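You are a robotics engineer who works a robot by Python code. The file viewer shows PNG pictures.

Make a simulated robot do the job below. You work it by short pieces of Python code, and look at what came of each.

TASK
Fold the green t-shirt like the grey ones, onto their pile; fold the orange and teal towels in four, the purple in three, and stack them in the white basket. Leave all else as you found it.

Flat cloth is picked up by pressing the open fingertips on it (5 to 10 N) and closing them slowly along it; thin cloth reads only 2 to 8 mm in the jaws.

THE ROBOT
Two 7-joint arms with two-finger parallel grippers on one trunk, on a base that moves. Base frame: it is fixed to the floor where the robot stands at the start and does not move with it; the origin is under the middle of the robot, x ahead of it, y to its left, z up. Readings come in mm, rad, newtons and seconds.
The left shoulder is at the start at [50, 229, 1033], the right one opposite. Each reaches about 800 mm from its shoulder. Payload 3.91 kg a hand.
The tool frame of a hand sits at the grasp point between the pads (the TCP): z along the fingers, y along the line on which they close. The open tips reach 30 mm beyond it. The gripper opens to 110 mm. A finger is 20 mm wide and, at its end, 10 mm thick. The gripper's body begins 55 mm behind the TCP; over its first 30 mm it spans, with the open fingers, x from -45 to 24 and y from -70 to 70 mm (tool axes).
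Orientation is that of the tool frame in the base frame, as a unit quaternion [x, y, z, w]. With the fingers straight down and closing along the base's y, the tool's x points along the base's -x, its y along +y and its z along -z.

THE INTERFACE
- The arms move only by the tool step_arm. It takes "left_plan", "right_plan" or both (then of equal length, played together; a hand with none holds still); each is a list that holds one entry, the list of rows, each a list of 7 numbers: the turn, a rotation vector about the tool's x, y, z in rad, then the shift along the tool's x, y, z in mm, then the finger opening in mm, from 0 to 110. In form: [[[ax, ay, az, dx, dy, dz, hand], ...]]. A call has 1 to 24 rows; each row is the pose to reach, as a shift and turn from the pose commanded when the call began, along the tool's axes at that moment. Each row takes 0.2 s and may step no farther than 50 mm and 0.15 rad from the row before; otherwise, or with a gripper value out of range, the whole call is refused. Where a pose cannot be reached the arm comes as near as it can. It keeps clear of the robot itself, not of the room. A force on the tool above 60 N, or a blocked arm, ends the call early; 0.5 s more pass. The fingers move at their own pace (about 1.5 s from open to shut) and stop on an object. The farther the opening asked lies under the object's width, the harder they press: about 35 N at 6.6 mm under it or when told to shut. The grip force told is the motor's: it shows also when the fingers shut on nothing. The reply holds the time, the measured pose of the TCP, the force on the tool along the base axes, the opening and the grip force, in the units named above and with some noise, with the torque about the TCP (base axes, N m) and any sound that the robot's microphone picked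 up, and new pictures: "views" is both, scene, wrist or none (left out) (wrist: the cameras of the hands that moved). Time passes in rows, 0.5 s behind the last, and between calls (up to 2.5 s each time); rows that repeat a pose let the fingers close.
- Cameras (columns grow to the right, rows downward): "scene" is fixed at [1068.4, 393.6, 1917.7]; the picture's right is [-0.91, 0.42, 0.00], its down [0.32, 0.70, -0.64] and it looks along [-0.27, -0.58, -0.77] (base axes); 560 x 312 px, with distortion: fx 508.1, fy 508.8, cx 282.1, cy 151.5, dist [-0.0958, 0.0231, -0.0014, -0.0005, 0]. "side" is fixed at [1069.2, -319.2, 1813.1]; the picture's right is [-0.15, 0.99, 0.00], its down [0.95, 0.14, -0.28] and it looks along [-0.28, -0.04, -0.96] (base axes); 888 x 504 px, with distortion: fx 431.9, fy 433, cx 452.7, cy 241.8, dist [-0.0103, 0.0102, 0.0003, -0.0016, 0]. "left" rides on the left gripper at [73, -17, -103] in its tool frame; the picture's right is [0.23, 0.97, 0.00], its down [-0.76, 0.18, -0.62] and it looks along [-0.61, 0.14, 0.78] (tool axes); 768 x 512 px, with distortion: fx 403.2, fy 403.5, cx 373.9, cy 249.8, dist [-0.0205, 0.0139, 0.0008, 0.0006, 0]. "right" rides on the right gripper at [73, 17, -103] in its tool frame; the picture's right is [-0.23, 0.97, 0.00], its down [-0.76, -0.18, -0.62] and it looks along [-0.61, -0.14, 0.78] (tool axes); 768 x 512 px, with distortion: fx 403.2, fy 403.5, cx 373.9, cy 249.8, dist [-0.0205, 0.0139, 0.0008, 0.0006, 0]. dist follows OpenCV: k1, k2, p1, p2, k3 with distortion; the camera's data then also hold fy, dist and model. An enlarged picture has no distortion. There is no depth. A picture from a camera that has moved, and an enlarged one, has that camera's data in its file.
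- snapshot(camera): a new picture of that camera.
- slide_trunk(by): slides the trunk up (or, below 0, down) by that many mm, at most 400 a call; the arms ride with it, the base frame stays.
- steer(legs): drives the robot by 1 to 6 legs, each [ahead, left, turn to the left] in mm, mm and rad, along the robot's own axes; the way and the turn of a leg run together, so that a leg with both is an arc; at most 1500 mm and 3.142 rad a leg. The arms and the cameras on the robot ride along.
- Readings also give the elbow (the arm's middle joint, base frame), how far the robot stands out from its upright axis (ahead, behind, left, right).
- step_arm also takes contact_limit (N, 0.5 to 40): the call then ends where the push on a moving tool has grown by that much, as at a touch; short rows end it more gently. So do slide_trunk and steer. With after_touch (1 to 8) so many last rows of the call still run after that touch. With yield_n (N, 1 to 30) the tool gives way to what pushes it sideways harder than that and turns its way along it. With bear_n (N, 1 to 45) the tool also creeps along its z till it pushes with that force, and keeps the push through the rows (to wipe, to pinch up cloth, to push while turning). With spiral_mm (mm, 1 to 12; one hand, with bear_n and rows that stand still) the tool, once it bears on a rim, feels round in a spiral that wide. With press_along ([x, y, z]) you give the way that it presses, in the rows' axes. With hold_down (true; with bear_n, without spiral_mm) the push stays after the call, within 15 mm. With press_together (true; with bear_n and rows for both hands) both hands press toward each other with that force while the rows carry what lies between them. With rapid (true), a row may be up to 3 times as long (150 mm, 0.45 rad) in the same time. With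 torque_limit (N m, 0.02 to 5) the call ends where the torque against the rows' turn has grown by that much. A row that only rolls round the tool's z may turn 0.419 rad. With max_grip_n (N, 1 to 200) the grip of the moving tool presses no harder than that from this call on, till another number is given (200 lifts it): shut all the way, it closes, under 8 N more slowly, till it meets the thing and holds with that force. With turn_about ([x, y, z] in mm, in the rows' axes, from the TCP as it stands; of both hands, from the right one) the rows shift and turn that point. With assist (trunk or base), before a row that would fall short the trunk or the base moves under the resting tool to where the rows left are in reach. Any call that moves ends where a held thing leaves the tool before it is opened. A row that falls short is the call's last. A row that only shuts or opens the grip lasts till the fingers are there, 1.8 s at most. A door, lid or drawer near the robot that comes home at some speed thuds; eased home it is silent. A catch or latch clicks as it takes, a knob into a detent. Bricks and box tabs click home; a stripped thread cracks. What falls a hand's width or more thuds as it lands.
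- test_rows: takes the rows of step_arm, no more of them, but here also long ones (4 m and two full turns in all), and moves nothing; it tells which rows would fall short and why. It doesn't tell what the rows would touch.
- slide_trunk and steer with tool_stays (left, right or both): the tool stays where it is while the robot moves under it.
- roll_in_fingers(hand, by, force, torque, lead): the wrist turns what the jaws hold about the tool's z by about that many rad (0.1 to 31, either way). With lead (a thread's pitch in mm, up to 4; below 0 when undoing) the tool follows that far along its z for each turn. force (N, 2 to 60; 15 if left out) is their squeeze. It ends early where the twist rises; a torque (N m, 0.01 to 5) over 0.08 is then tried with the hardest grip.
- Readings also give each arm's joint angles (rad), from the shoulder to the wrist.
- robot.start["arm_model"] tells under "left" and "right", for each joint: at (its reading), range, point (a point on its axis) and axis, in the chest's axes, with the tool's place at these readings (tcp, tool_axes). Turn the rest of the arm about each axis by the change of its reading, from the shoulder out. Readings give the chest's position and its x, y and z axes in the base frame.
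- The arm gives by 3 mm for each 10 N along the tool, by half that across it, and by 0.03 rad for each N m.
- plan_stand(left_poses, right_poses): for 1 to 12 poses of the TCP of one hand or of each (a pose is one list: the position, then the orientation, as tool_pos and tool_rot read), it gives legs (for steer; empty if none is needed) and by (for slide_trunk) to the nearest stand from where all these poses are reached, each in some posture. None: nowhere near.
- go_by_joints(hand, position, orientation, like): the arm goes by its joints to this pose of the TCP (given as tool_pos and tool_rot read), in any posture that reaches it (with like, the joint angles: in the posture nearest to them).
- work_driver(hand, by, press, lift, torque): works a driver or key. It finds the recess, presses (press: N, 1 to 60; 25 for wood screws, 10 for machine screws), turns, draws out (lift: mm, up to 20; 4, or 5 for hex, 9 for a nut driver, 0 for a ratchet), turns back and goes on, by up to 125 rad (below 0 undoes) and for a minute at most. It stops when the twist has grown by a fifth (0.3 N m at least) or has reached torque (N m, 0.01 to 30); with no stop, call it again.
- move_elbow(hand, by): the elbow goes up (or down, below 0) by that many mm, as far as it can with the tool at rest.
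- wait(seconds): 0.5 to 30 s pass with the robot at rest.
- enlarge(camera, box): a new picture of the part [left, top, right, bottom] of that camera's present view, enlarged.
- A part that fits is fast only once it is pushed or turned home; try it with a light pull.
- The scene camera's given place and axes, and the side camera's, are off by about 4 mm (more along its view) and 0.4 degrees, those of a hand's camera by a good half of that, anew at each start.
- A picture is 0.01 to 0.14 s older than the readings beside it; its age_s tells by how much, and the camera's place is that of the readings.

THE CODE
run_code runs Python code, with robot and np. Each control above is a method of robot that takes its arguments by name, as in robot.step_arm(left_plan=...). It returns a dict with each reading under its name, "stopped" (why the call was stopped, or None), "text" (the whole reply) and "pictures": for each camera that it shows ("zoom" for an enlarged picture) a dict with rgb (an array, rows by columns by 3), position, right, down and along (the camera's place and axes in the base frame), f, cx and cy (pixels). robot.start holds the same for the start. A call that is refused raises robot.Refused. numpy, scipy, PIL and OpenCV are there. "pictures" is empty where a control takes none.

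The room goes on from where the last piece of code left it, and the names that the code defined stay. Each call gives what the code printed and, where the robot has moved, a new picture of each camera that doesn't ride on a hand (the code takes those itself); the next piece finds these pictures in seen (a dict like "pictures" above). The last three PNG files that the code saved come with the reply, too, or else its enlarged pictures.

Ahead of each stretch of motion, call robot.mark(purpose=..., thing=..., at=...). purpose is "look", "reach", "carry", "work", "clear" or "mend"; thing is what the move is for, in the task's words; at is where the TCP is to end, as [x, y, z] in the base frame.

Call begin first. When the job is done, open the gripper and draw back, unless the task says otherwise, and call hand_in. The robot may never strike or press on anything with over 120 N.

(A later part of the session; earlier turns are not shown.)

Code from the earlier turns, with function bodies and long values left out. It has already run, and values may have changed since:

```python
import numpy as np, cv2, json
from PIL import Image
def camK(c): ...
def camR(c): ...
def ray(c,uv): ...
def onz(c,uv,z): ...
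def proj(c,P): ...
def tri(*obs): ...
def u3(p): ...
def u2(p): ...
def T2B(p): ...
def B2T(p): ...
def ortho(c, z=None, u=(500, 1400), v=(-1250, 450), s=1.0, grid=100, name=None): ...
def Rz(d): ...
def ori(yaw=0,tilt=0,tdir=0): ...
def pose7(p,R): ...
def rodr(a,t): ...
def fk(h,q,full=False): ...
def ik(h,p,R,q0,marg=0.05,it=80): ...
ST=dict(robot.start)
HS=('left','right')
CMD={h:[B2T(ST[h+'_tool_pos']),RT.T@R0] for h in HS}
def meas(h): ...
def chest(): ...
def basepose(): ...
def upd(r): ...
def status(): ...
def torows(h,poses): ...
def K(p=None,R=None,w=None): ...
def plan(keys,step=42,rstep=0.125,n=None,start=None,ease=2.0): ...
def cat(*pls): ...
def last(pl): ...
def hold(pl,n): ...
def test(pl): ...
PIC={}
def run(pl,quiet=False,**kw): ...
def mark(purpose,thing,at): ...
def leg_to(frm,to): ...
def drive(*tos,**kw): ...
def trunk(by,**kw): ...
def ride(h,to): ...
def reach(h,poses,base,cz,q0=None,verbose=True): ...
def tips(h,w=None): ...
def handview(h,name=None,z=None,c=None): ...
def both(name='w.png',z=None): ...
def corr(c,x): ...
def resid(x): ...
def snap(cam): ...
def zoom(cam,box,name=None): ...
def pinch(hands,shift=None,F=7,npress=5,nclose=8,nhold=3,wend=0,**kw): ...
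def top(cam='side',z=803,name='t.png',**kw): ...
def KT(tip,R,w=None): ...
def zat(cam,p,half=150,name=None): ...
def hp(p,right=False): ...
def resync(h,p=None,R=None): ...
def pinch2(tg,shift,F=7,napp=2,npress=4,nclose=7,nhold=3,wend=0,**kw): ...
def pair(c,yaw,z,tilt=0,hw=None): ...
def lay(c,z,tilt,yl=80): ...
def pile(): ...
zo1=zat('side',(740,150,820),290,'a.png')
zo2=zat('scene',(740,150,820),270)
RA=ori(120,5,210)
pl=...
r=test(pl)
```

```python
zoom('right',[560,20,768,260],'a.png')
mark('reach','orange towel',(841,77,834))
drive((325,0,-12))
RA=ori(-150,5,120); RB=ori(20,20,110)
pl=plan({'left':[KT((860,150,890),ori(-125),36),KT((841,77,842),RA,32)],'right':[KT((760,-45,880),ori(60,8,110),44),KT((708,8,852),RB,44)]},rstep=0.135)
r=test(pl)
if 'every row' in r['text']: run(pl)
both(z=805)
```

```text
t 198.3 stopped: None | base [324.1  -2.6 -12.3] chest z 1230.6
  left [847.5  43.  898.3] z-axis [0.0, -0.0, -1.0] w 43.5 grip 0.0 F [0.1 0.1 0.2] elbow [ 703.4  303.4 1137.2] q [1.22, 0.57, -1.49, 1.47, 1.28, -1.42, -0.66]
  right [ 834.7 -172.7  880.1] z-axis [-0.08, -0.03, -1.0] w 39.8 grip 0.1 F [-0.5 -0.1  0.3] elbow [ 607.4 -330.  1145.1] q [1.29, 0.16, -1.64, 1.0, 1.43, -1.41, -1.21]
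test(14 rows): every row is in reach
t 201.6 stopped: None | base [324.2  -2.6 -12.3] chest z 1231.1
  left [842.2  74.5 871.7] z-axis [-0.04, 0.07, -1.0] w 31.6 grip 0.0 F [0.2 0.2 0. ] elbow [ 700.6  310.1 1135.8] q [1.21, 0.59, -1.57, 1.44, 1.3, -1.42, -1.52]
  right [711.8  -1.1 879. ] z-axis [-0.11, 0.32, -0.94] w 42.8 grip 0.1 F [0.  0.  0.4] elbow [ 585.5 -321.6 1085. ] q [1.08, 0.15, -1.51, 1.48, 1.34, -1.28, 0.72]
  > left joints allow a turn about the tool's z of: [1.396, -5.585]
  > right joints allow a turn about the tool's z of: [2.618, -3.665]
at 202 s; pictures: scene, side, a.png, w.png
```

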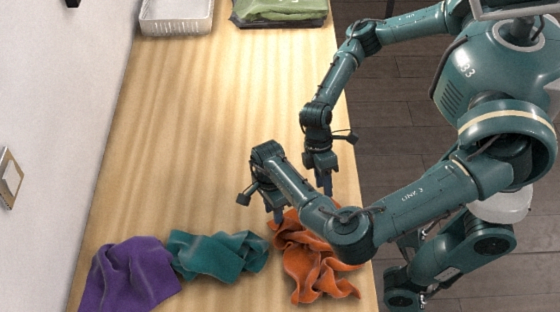

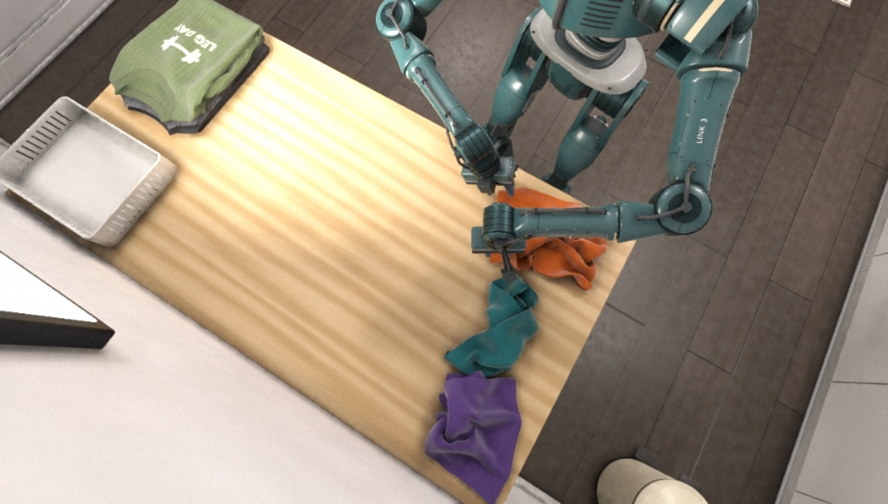

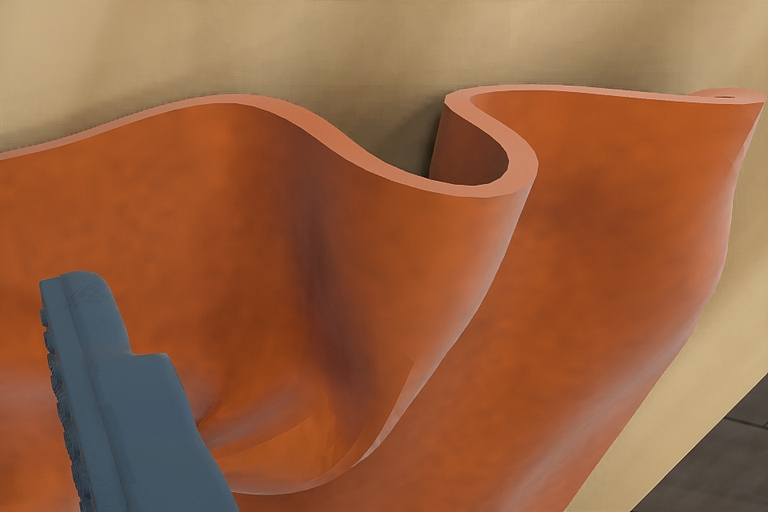

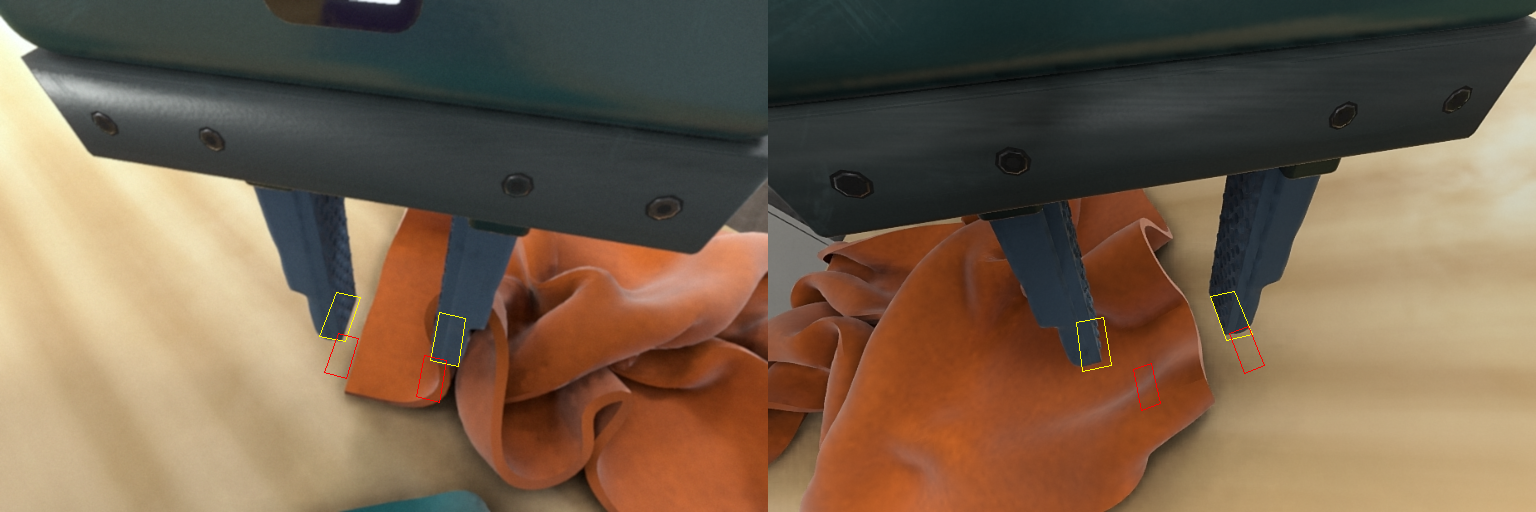

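```python
sh=RA[:,1]*np.sign(RA[:,1]@np.array([-0.5,0.87,0]))*11
r=pinch2({'left':((843,74,812),RA,32)},{'left':sh},F=6,napp=3,npress=5,nclose=6,nhold=4)
handview('left','w.png',z=803);
```

```text
t 205.4 stopped: None | base [323.8  -2.7 -12.3] chest z 1231.1
  left [839.8  80.8 836.7] z-axis [-0.04, 0.07, -1.0] w 6.1 grip 14.0 F [1.7 0.2 5.7] elbow [ 694.8  308.7 1120. ] q [1.15, 0.58, -1.58, 1.39, 1.25, -1.35, -1.54]
  right [711.7  -1.2 879.1] z-axis [-0.11, 0.32, -0.94] w 42.8 grip 0.1 F [-0.2  0.1  0.5] elbow [ 585.5 -321.6 1085. ] q [1.08, 0.15, -1.51, 1.48, 1.34, -1.28, 0.72]
  > left joints allow a turn about the tool's z of: [1.396, -5.411]
at 205 s; pictures: scene, side, w.png
```

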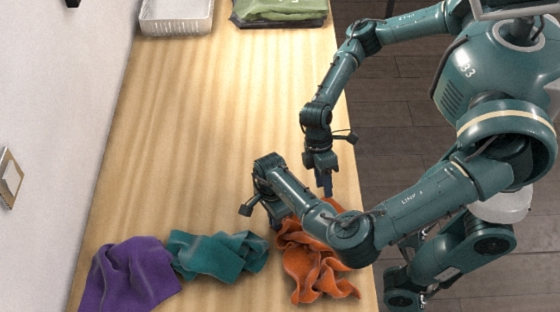

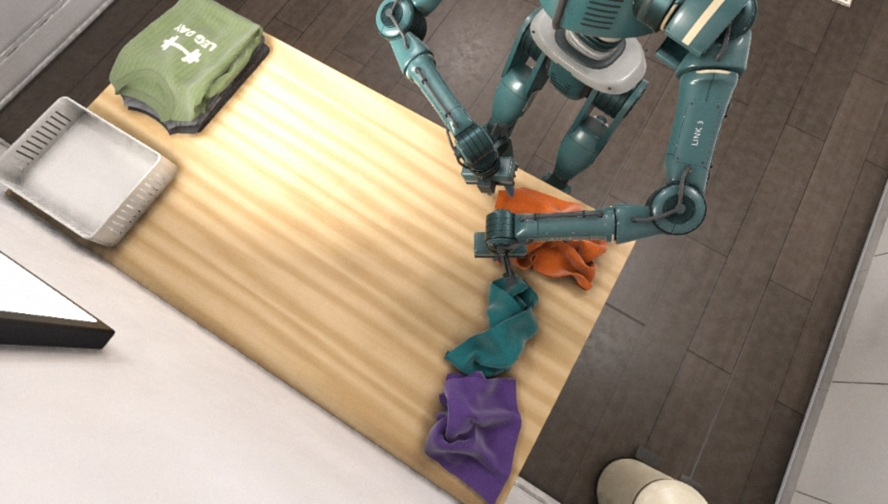

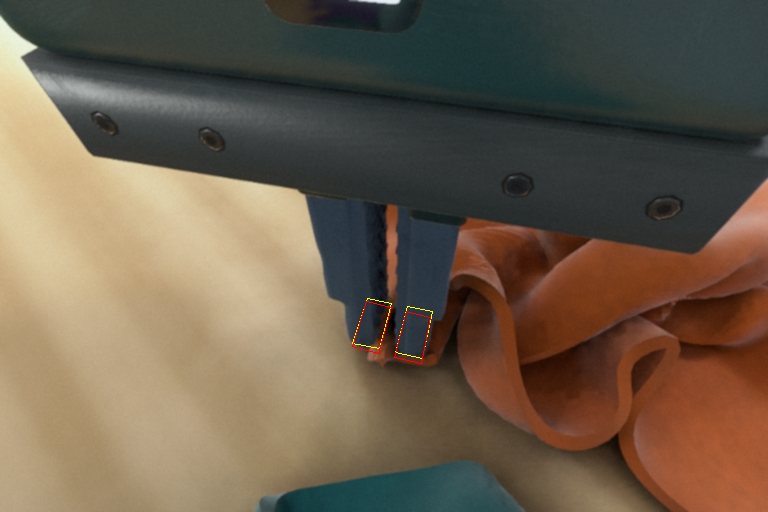

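```python
mark('work','orange towel',(800,-90,1230))
pl=plan({'left':[KT((838,72,870),ori(-150,3,120)),KT((825,20,1080),ori(-125,0)),KT((800,-90,1200),ori(-95,10,-90))],
         'right':[KT((690,-70,875),ori(25,18,110)),KT((660,-250,900),ori(45,25,90)),KT((660,-380,910),ori(60,30,70))]},step=40)
r=test(pl)
if 'every row' in r['text']: run(pl)
zo1=zat('side',(780,20,920),420,'a.png');zo2=zat('scene',(780,0,950),400);Image.fromarray(zo2['rgb']).resize((1120,624),Image.LANCZOS).save('b.png');both()
```

```text
test(14 rows): every row is in reach
t 208.8 stopped: None | base [324.   -2.4 -12.3] chest z 1228.6
  left [ 797.9  -83.5 1227.2] z-axis [0.0, -0.18, -0.98] w 3.9 grip 35.2 F [ 0.   0.2 -0.7] elbow [ 724.4  216.9 1297. ] q [1.78, 0.29, -1.26, 1.39, 1.75, -1.78, -0.27]
  right [ 653.7 -394.6  935. ] z-axis [0.18, 0.47, -0.87] w 42.8 grip 0.1 F [-0.4  0.2  0.5] elbow [ 336.8 -543.5 1181. ] q [0.96, 1.34, -1.29, 1.82, 1.84, -1.03, -0.96]
  > left joints allow a turn about the tool's z of: [2.618, -3.316]
  > right joints allow a turn about the tool's z of: [4.014, -1.92]
at 210 s; pictures: scene, side, a.png, b.png, w.png
```

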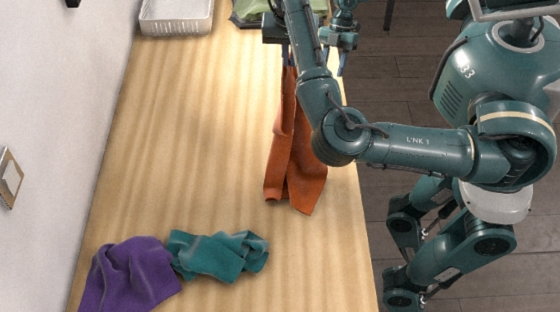

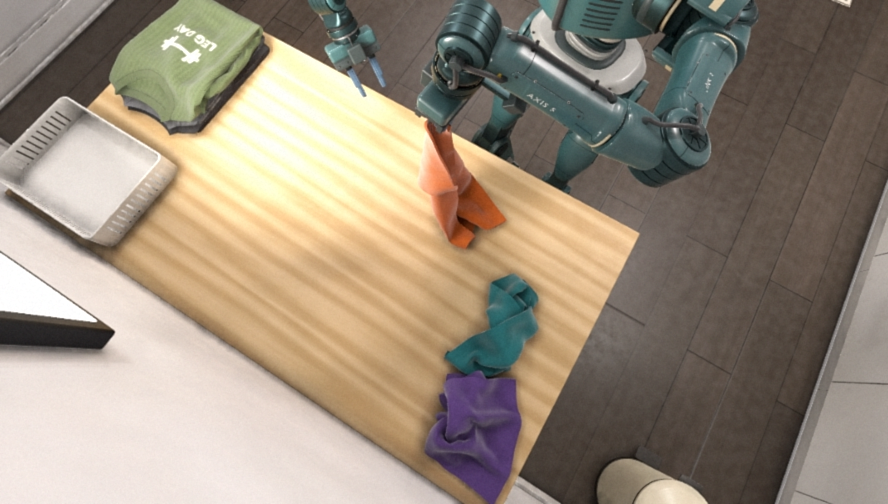

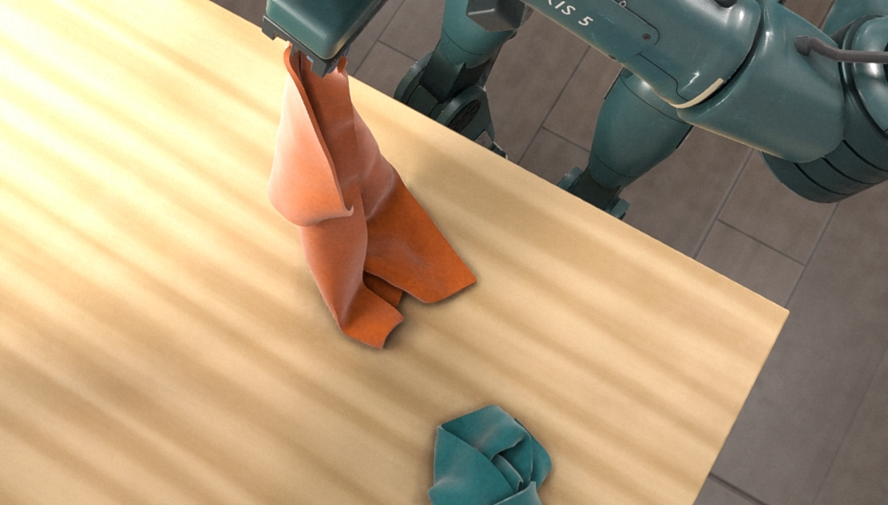

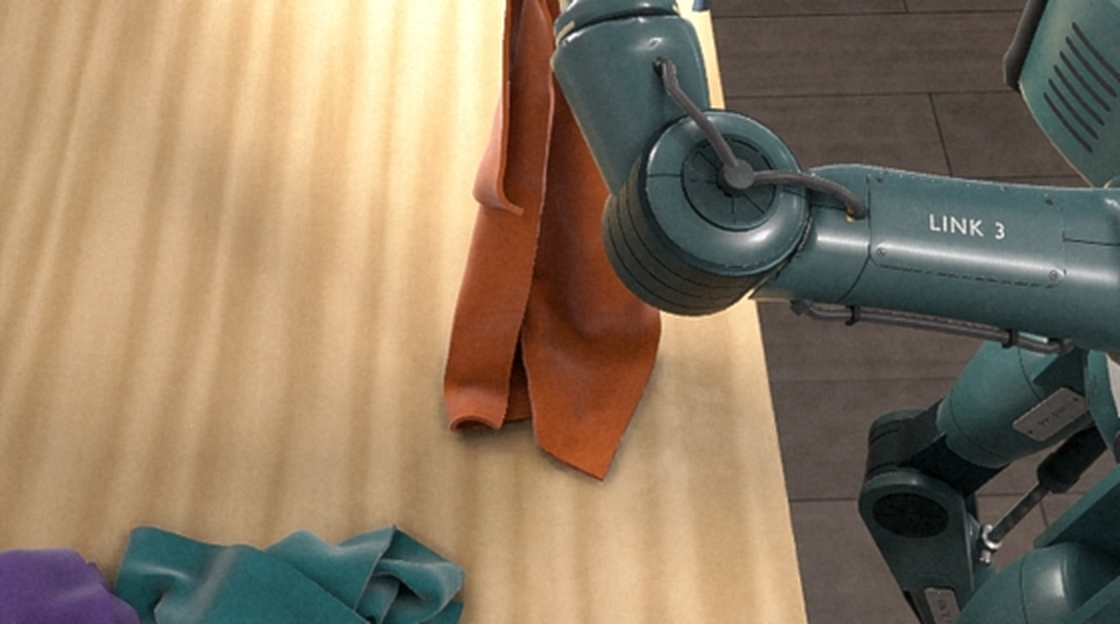

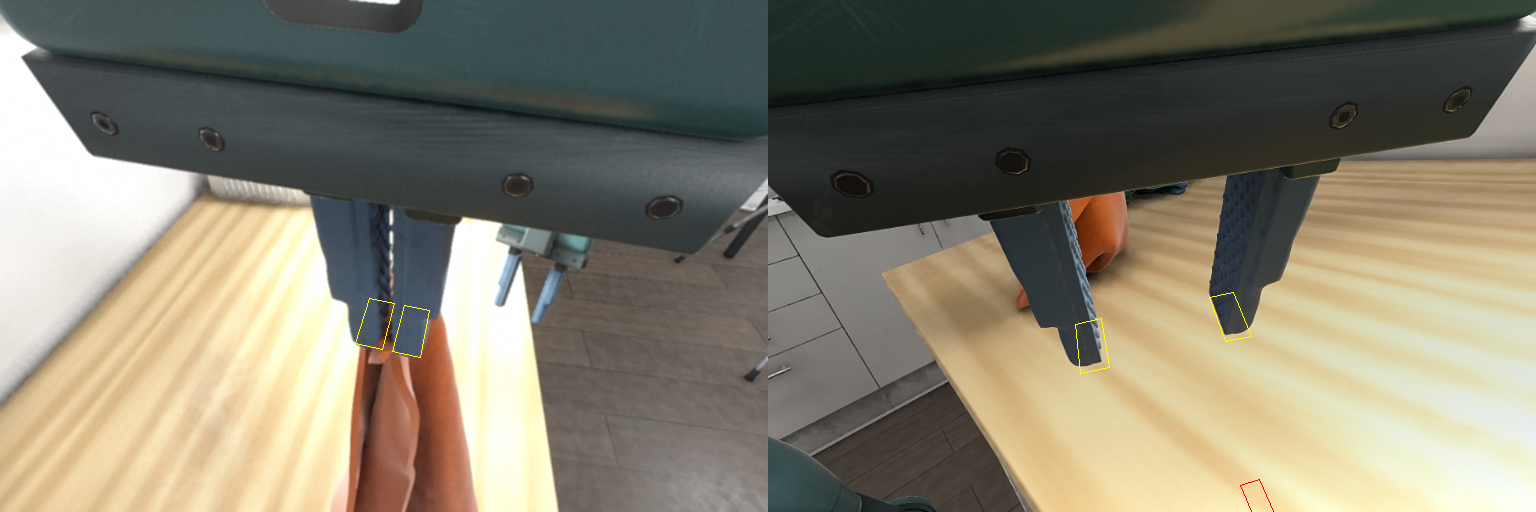

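```python
for nm,a,b in [('B',(522,213),(353,207)),('B2',(503,200),(349,213)),('bulge',(474,195),(270,205)),('C',(602,479),(477,282)),('D',(452,430),(383,348))]:
    P,e=tri((zo2,(a[0]/2,a[1]/2)),(zo1,b));print(nm,B2T(P),e)
zb1=zat('side',(830,-60,950),130,'a.png');zb2=zat('scene',(830,-60,960),130);Image.fromarray(zb2['rgb']).resize((1120,624),Image.LANCZOS).save('b.png')
```

```text
B [805.  -63.3 984.1] [2.0, 2.0]
B2 [ 818.9  -59.  1003.7] [1.9, 1.9]
bulge [ 832.6 -138.6  930.6] [7.0, 7.0]
C [746.4  53.6 805.5] [1.2, 1.2]
D [861.    6.1 809.3] [0.5, 0.5]
at 211 s; pictures: a.png, b.png
```

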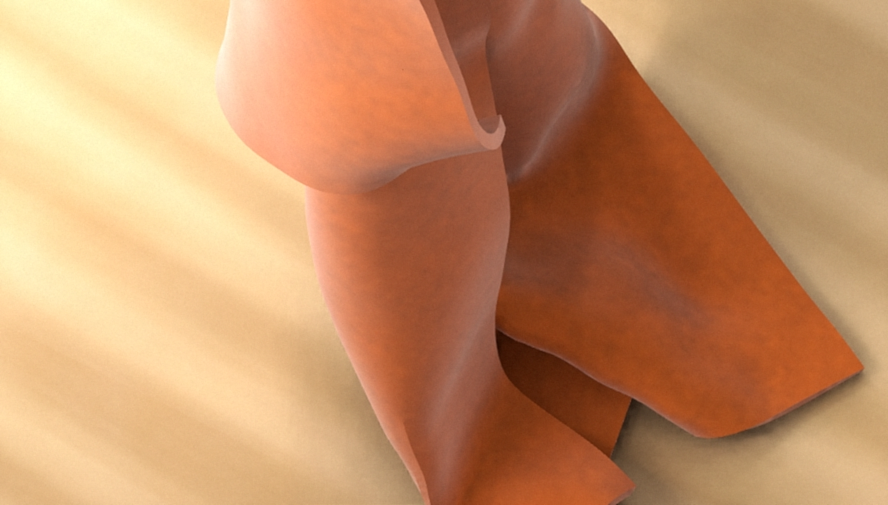

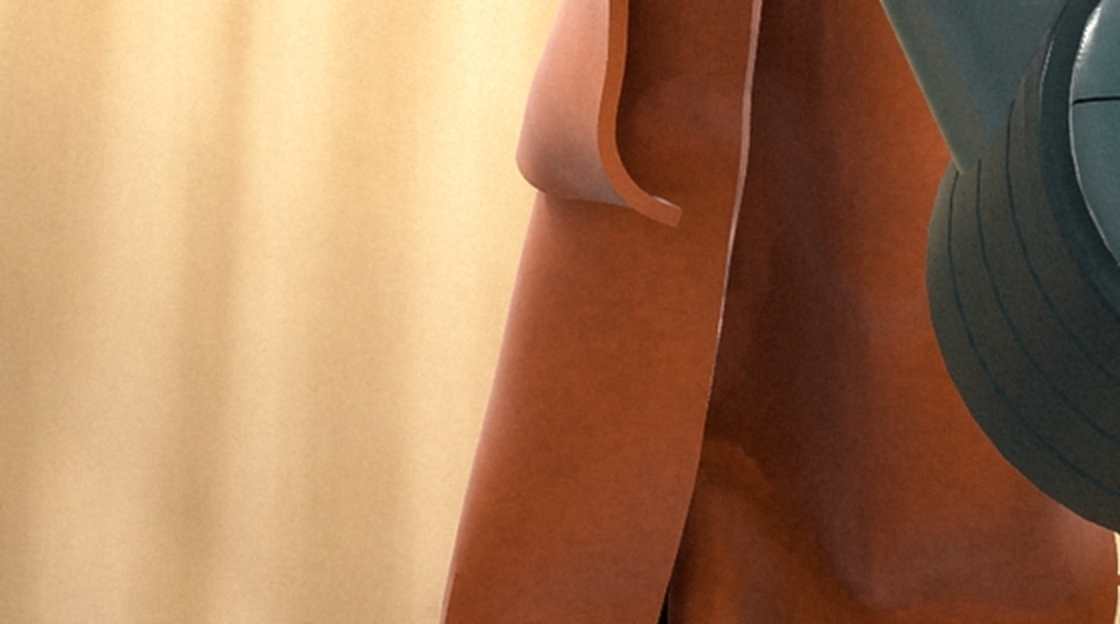

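```python
pl=plan({'left':[KT((800,-80,1300),ori(-80,15,-10)),KT((800,-80,1335),ori(0,22,0)),KT((800,-80,1335),ori(80,22,0))],
         'right':[KT((700,-350,980),ori(75,45,85)),KT((740,-300,1070),ori(88,65,90)),KT((765,-250,1115),ori(90,75,90))]},step=40,rstep=0.135)
r=test(pl)
```

```text
test(26 rows): every row is in reach
at 211 s; pictures: scene, side
```

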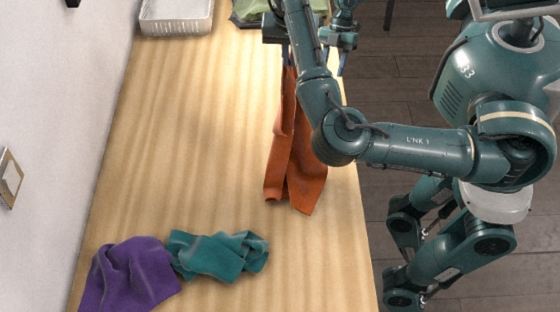

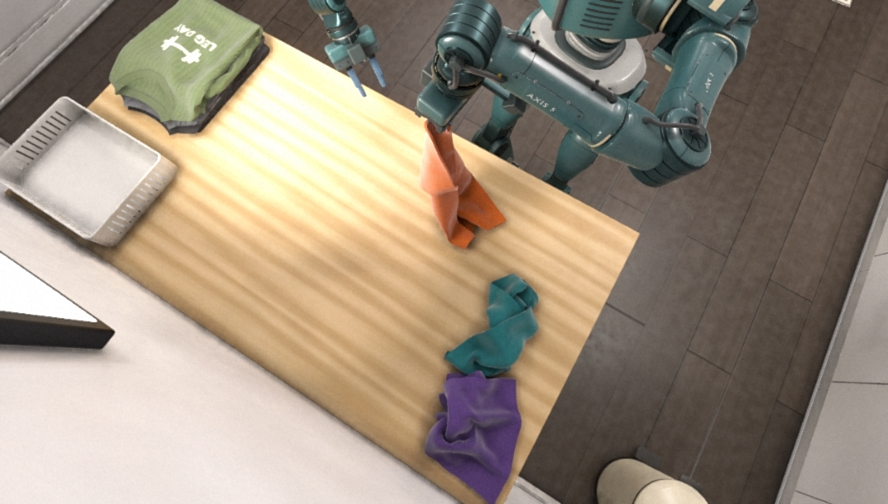

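```python
run(pl)
both();zo1=zat('side',(790,-100,1080),300,'a.png');zo2=zat('scene',(790,-80,1000),400);Image.fromarray(zo2['rgb']).resize((1120,624),Image.LANCZOS).save('b.png')
```

```text
t 216.9 stopped: None | base [324.   -2.5 -12.3] chest z 1230.8
  left [ 789.5  -79.7 1362.3] z-axis [0.37, -0.0, -0.93] w 3.9 grip 34.5 F [ 0.  -0.1 -1. ] elbow [ 637.2  197.  1453.9] q [2.39, 0.17, -1.73, 1.26, 1.97, -1.7, 2.66]
  right [ 765.4 -279.6 1122.2] z-axis [0.01, 0.96, -0.26] w 42.8 grip 0.1 F [-0.6 -0.4  0.4] elbow [ 466.7 -499.1 1143.9] q [1.1, 0.87, -1.02, 1.37, 2.52, -1.42, -1.41]
  > left joints allow a turn about the tool's z of: [5.585, -0.349]
  > right joints allow a turn about the tool's z of: [4.538, -1.745]
at 218 s; pictures: scene, side, w.png, a.png, b.png
```

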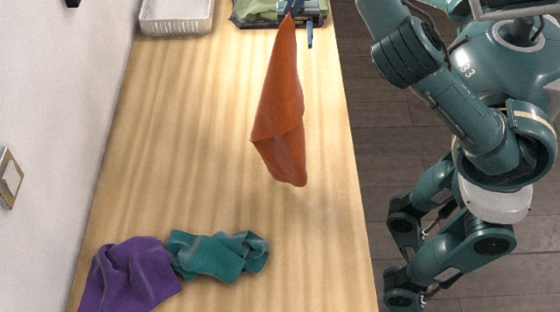

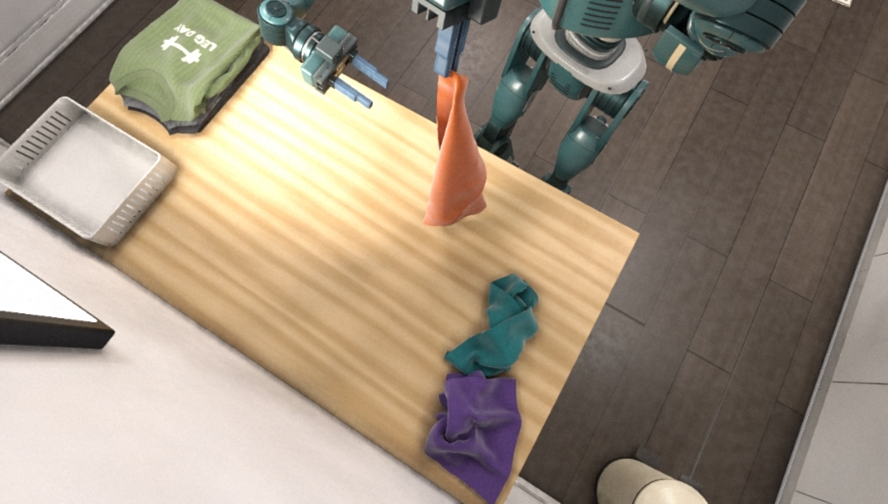

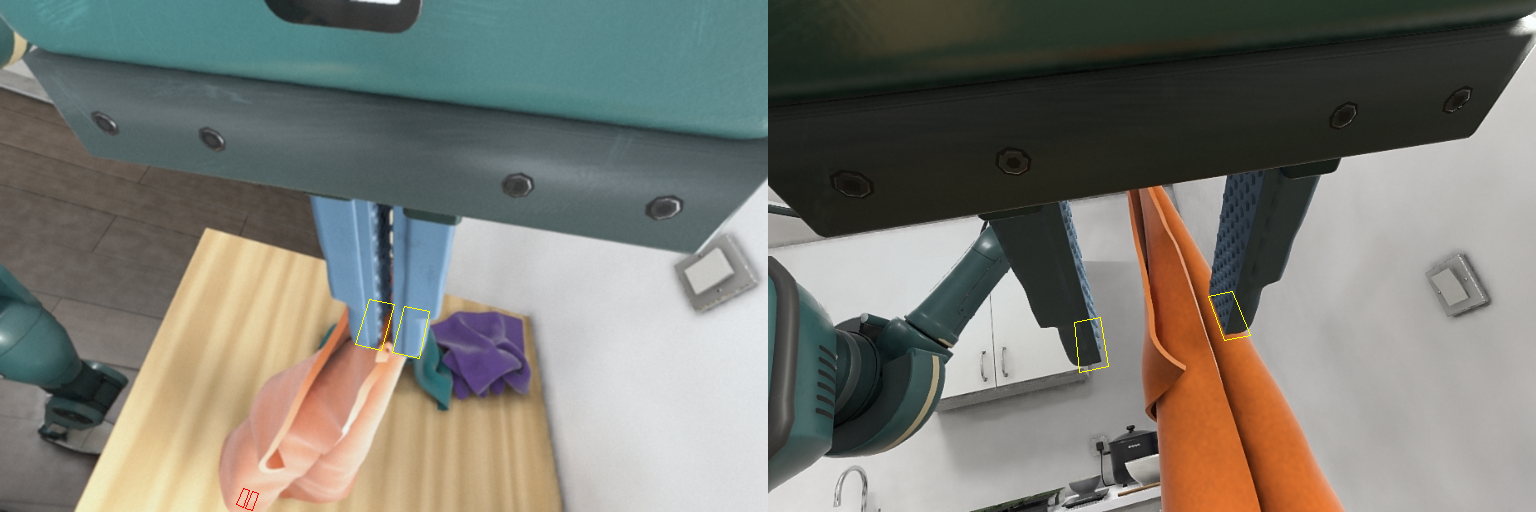

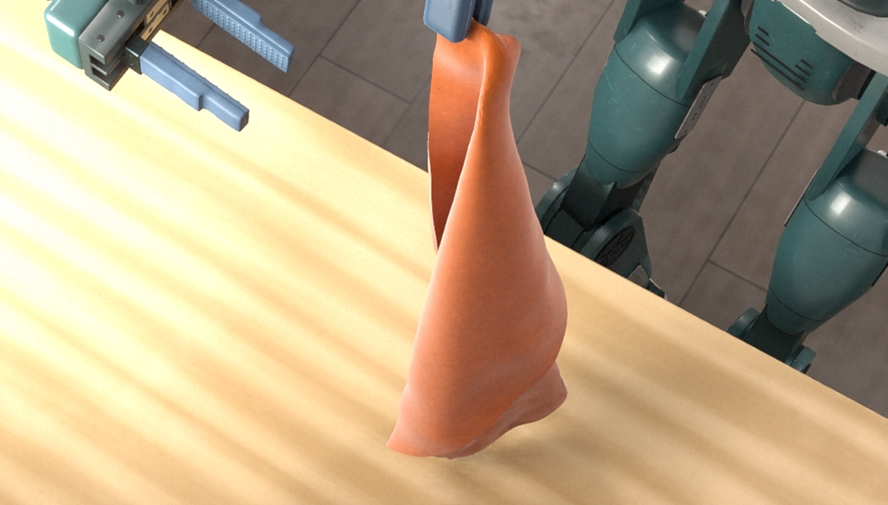

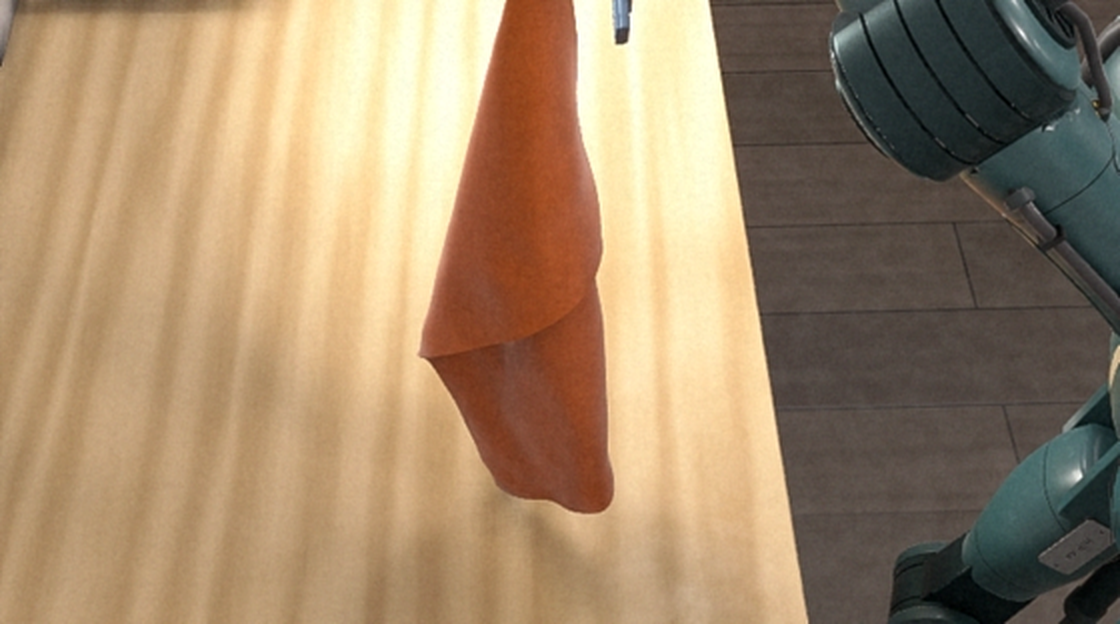

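```python
cl,cr=PIC['left'],PIC['right']
for nm,a,b in [('tip',(284,466),(1185,368)),('bend',(264,464),(1154,340))]:
    P,e=tri((cl,hp(a)),(cr,hp(b,1)));print(nm,B2T(P),e)
zl=zoom('left',[400,10,560,190],'a.png');zr=zoom('right',[280,60,440,260],'b.png')
```

```text
tip [ 797.4  -91.5 1119.1] [1.8, 1.8]
bend [ 779.5  -96.5 1143.4] [2.8, 2.8]
at 220 s; pictures: a.png, b.png
```

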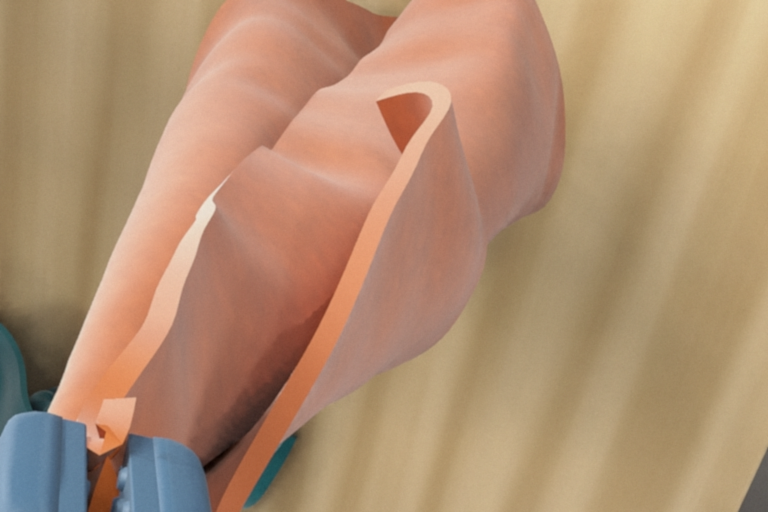

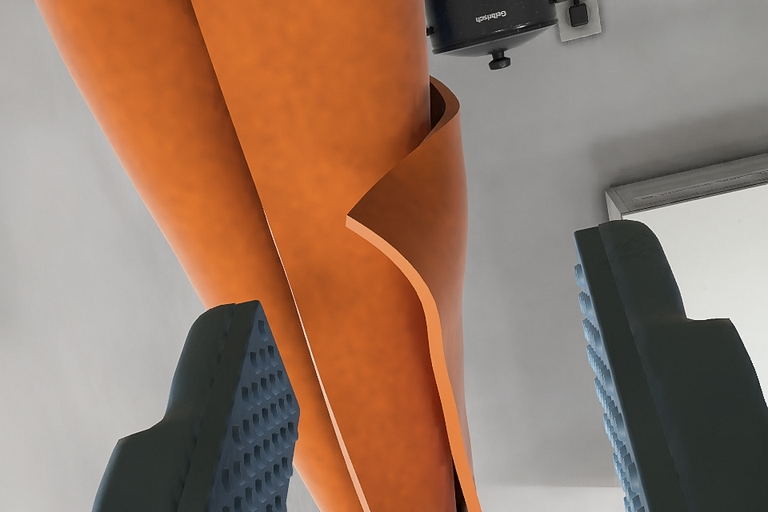

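```python
def curve3(c1,p1,c2,p2):
    p2=np.array(p2,float); t=np.linspace(0,len(p2)-1,200); P2=np.c_[np.interp(t,range(len(p2)),p2[:,0]),np.interp(t,range(len(p2)),p2[:,1])]
    for a in p1:
        best=min((tri((c1,a),(c2,b)) for b in P2),key=lambda x:x[1][0]); print(a,B2T(best[0]),best[1])
print('inner');curve3(zr,[(340,445),(300,320),(265,210),(230,110)],zl,[(110,385),(150,325),(180,255),(207,210),(235,170),(262,147),(300,110),(322,88)])
print('flap');curve3(zr,[(460,460),(440,370),(425,290),(390,250),(347,220)],zl,[(230,500),(320,350),(385,205),(440,110),(435,92),(410,88),(378,101)])
```

```text
inner
(340, 445) [ 819.8  -88.  1189.6] [0.0, 0.0]
(300, 320) [ 822.2  -86.3 1147.2] [0.0, 0.0]
(265, 210) [ 824.1  -85.3 1112.7] [0.0, 0.0]
(230, 110) [ 826.9  -83.2 1083.3] [0.0, 0.0]
flap
(460, 460) [ 781.2  -99.5 1197.6] [0.0, 0.0]
(440, 370) [ 781.6  -99.6 1167.7] [0.4, 0.4]
(425, 290) [ 782.6  -95.  1144.1] [1.6, 1.6]
(390, 250) [ 791.   -76.5 1133.4] [0.0, 0.0]
(347, 220) [ 816.5   10.6 1133.1] [0.0, 0.0]
at 220 s; pictures: none, as the robot has not moved
```

```python
mark('reach','orange towel',(786,-106,1142))
Rb=ori(90,75,90)
pl=plan({'right':[KT((786,-125,1140),Rb,38),KT((786,-77,1134),Rb,38)]},step=24)
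run(pl)
handview('right','w.png');
```

```text
t 222.2 stopped: None | base [324.1  -2.4 -12.3] chest z 1231.1
  left [ 789.6  -79.7 1362.2] z-axis [0.37, -0.0, -0.93] w 3.9 grip 35.1 F [ 0.2  0.1 -0.8] elbow [ 636.7  197.9 1454. ] q [2.39, 0.17, -1.73, 1.26, 1.97, -1.7, 2.66]
  right [ 786.6 -105.8 1141.4] z-axis [0.0, 0.97, -0.26] w 36.7 grip 0.0 F [-0.6 -0.2  0.7] elbow [ 534.8 -446.8 1142.1] q [1.2, 0.6, -1.14, 1.54, 2.39, -1.03, -1.18]
  > right joints allow a turn about the tool's z of: [4.363, -1.92]
at 222 s; pictures: scene, side, w.png
```

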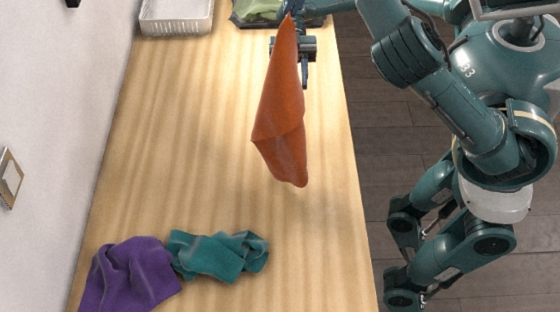

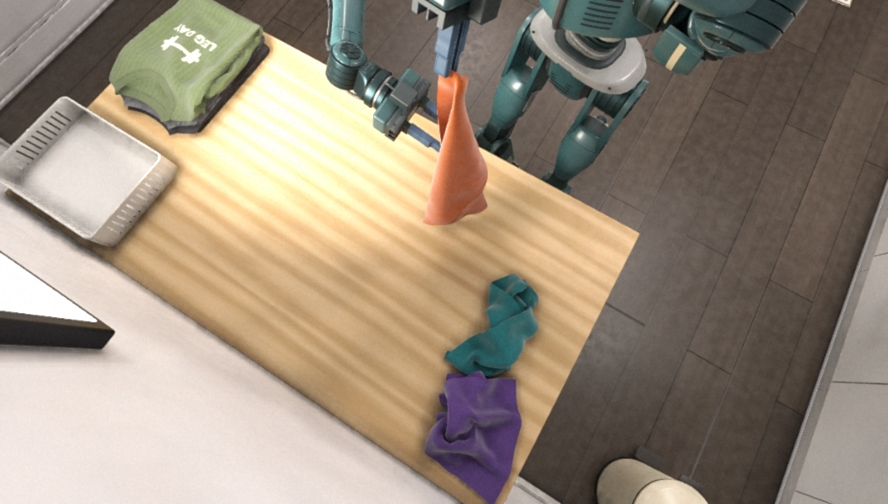

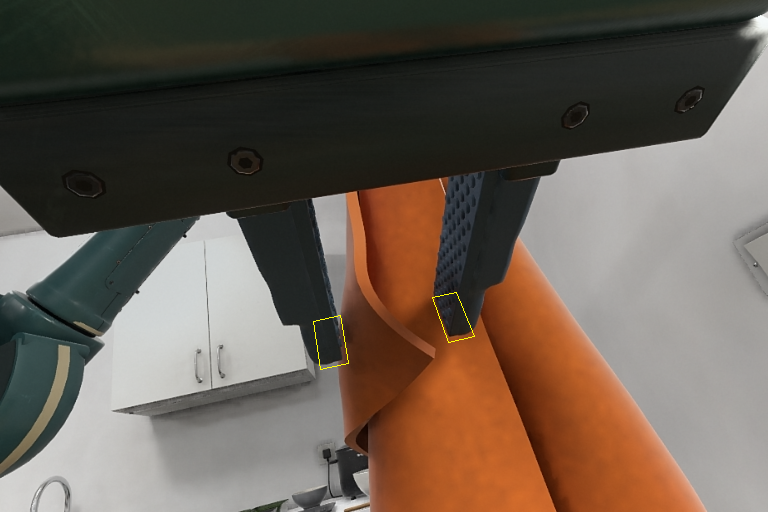

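```python
pl=hold(plan({'right':[K(w=0)]},n=4,ease=.01),2); run(pl)
mark('work','orange towel',(790,-278,1362))
pl=plan({'right':[KT((790,-150,1152),ori(90,66,86)),KT((795,-232,1212),ori(90,48,72)),KT((800,-272,1290),ori(90,30,40)),KT((800,-278,1335),ori(90,22,0))]},step=34)
r=test(pl)
if ST['right_width']>1.5 and 'every row' in r['text']: run(pl)
both();zo1=zat('side',(790,-180,1080),330,'a.png');zo2=zat('scene',(790,-180,1000),400);Image.fromarray(zo2['rgb']).resize((1120,624),Image.LANCZOS).save('b.png')
```

```text
t 235.4 stopped: None | base [324.2  -2.5 -12.3] chest z 1231.1
  left [ 789.5  -79.6 1362.2] z-axis [0.37, -0.0, -0.93] w 3.9 grip 34.9 F [ 0.1  0.  -0.9] elbow [ 636.7  197.9 1454. ] q [2.39, 0.17, -1.73, 1.26, 1.97, -1.7, 2.66]
  right [ 786.7 -106.9 1141.2] z-axis [0.01, 0.97, -0.26] w 3.4 grip 15.2 F [-0.6 -0.4  0.8] elbow [ 533.5 -447.2 1142.1] q [1.2, 0.6, -1.14, 1.54, 2.39, -1.03, -1.18]
  > right joints allow a turn about the tool's z of: [4.363, -1.92]
test(14 rows): every row is in reach
t 238.5 stopped: None | base [324.3  -2.4 -12.3] chest z 1230.7
  left [ 789.5  -81.1 1362.8] z-axis [0.37, -0.01, -0.93] w 3.9 grip 34.7 F [-0.  -5.9  0. ] elbow [ 636.7  197.9 1454. ] q [2.39, 0.17, -1.72, 1.26, 1.97, -1.7, 2.66]
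  right [ 787.8 -276.4 1363. ] z-axis [0.37, 0.01, -0.93] w 3.2 grip 15.2 F [-0.1  5.5 -0.5] elbow [ 519.2 -432.7 1373. ] q [2.11, 0.56, -1.36, 1.35, 1.7, -1.83, -0.94]
  > right joints allow a turn about the tool's z of: [4.014, -1.92]
at 240 s; pictures: scene, side, w.png, a.png, b.png
```

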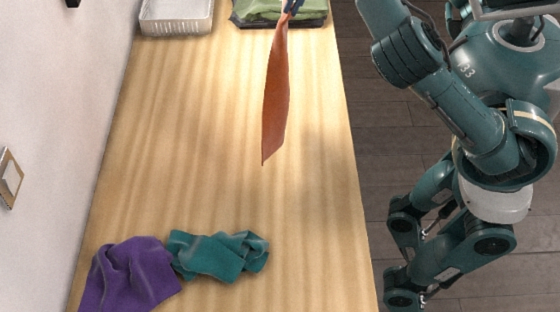

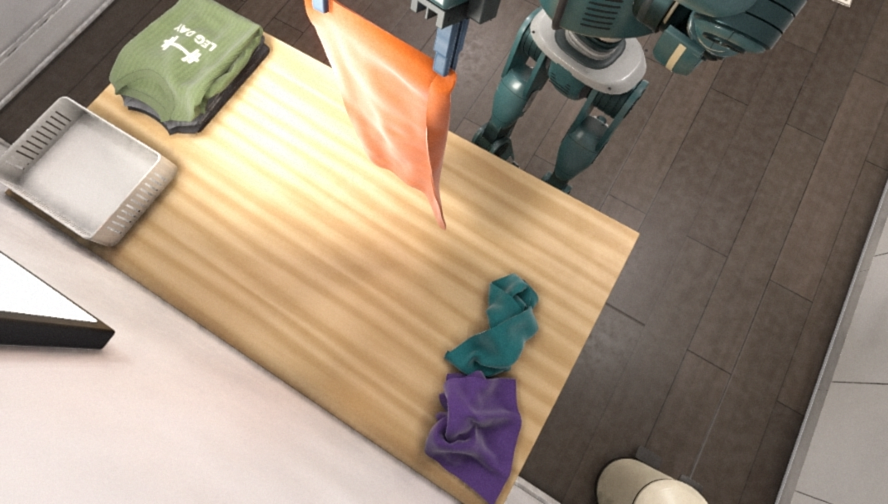

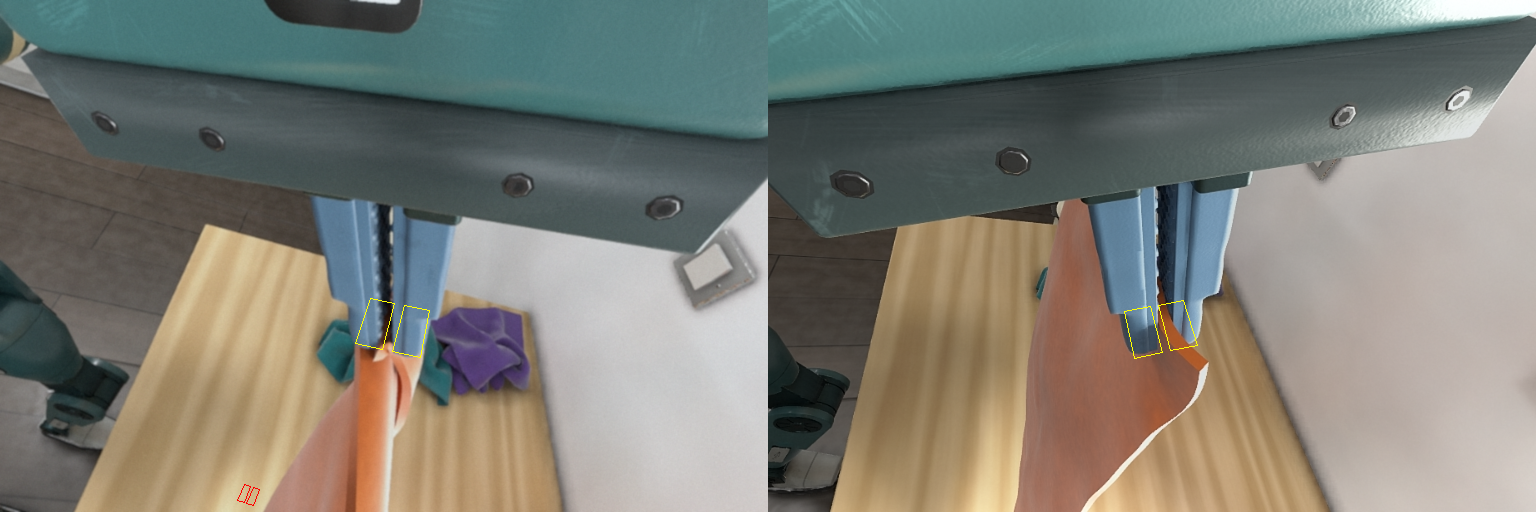

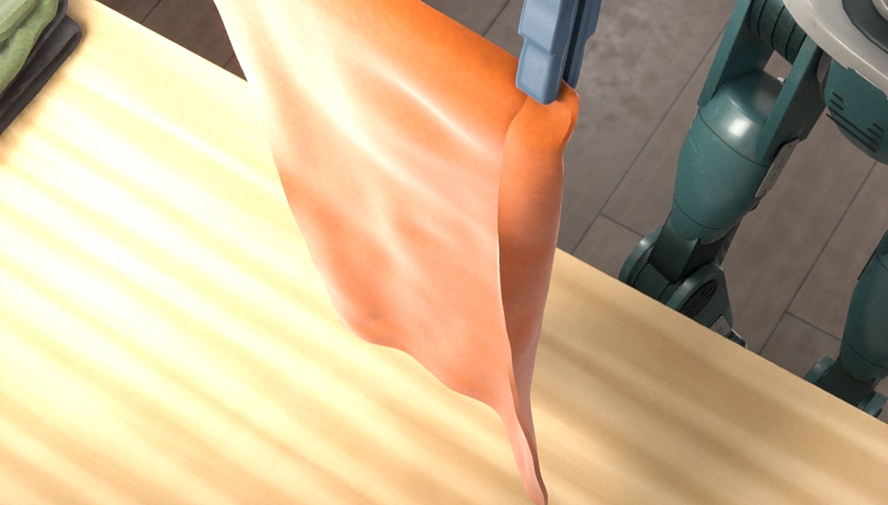

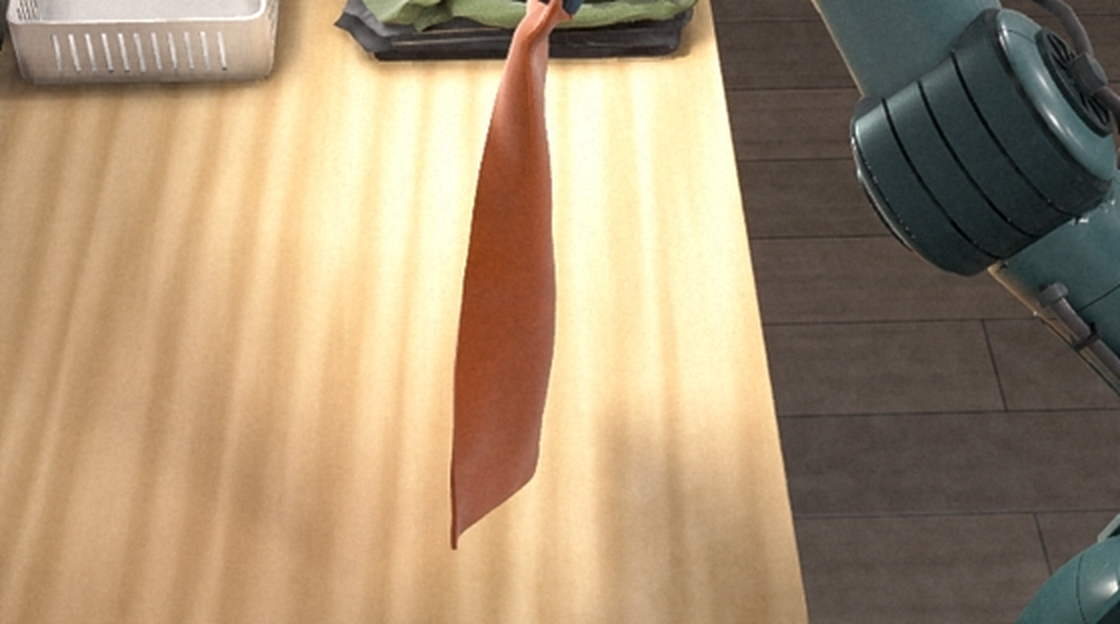

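```python
P,e=tri((zo2,(455/2,548/2)),(snap('side'),(444,229)));print('bottom left corner',B2T(P),e)
Bn=(330,-310,-15)
st={h:(ride(h,Bn),Rz(Bn[2]-basepose()[2])@CMD[h][1],0) for h in HS};print(st['left'][0],st['right'][0])
L=[((850,-570,1270),ori(70,30,-45)),((850,-360,1040),ori(70,12,-45)),((850,-150,820),ori(70,0))]
R=[((662,-570,1270),ori(0,25,-45)),((662,-360,1040),ori(0,5,0)),((662,-150,820),ori(0,10,90))]
reach('left',[(KT(p,r_)[0],r_) for p,r_ in L],Bn,1231);reach('right',[(KT(p,r_)[0],r_) for p,r_ in R],Bn,1231);
```

```text
bottom left corner [868.5 -51.  894.4] [0.3, 0.3]
[ 790.3 -409.6 1362.8] [ 780.9 -607.4 1362.8]
left [ 839.4 -559.4 1296. ] err 0.1 0.0 q [2.13, -0.09, -1.7, 0.93, 1.87, -1.31, 2.53] elbow [ 677.9 -214.9 1392. ] d 563 
left [ 845.6 -355.6 1069.3] err 0.0 0.0 q [1.91, 0.49, -1.95, 1.65, 1.74, -1.17, 2.59] elbow [ 730.8  -46.6 1317.3] d 443 
left [ 850. -150.  850.] err 0.0 0.0 q [1.57, 0.81, -2.22, 1.58, 1.56, -0.93, 2.26] elbow [ 710.4   46.4 1219.8] d 457 
right [ 653.  -561.  1297.2] err 0.0 0.0 q [2.22, 0.66, -1.46, 1.98, 1.83, -1.94, 1.04] elbow [ 470.2 -765.1 1388.6] d 368 
right [ 659.4 -360.  1069.9] err 0.0 0.0 q [1.8, 0.17, -1.68, 1.96, 1.67, -1.42, 1.51] elbow [ 601.2 -655.3 1298.7] d 374 
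right [ 662.  -155.2  849.5] err 5.3 0.01 q [0.89, -0.35, -1.57, 1.21, 0.93, -1.38, 1.3] elbow [ 564.4 -480.  1051.6] d 525 (other posture)
at 242 s; pictures: none, as the robot has not moved
```

```python
mark('work','orange towel',(850,-165,850))
drive((330,-285,-15))
def pr(c,az,z,sep,Rl,Rr):
    d=np.array([np.cos(np.radians(az)),np.sin(np.radians(az)),0]); c=np.array([c[0],c[1],z],float)
    return KT(c+d*sep/2,Rl),KT(c-d*sep/2,Rr)
def plan2(ks,**kw): return plan({'left':[k[0] for k in ks],'right':[k[1] for k in ks]},**kw)
pl=plan2([pr((775,-540),45,1305,188,ori(80,28,-25),ori(45,22,-20)),pr((758,-590),2,1268,190,ori(75,32,-45),ori(2,22,-45))],step=30,rstep=0.1)
pl2=plan2([pr((758,-560),0,1220,190,ori(78,28,-45),ori(0,18,-45)),pr((758,-370),0,1020,190,ori(85,12,-45),ori(0,5,0)),pr((758,-175),0,830,190,ori(90,3,-90),ori(0,8,90)),pr((758,-150),0,820,190,ori(90,0),ori(0,10,90))],step=30,start=last(pl))
r=test(pl);r2=test(cat(pl,pl2))
```

```text
t 245.1 stopped: None | base [ 328.5 -285.2  -15. ] chest z 1230.7
  left [ 789.6 -385.7 1362.8] z-axis [0.37, -0.03, -0.93] w 3.9 grip 35.5 F [-0.4 -5.9  0. ] elbow [ 650.8 -100.6 1453.9] q [2.39, 0.17, -1.72, 1.26, 1.97, -1.7, 2.66]
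  right [ 779.1 -580.8 1363.3] z-axis [0.38, -0.01, -0.93] w 3.2 grip 14.4 F [ 0.1  6.1 -0.3] elbow [ 503.  -724.3 1373.1] q [2.11, 0.56, -1.36, 1.35, 1.7, -1.83, -0.94]
test(17 rows): every row is in reach
test(40 rows): every row is in reach
at 246 s; pictures: scene, side
```

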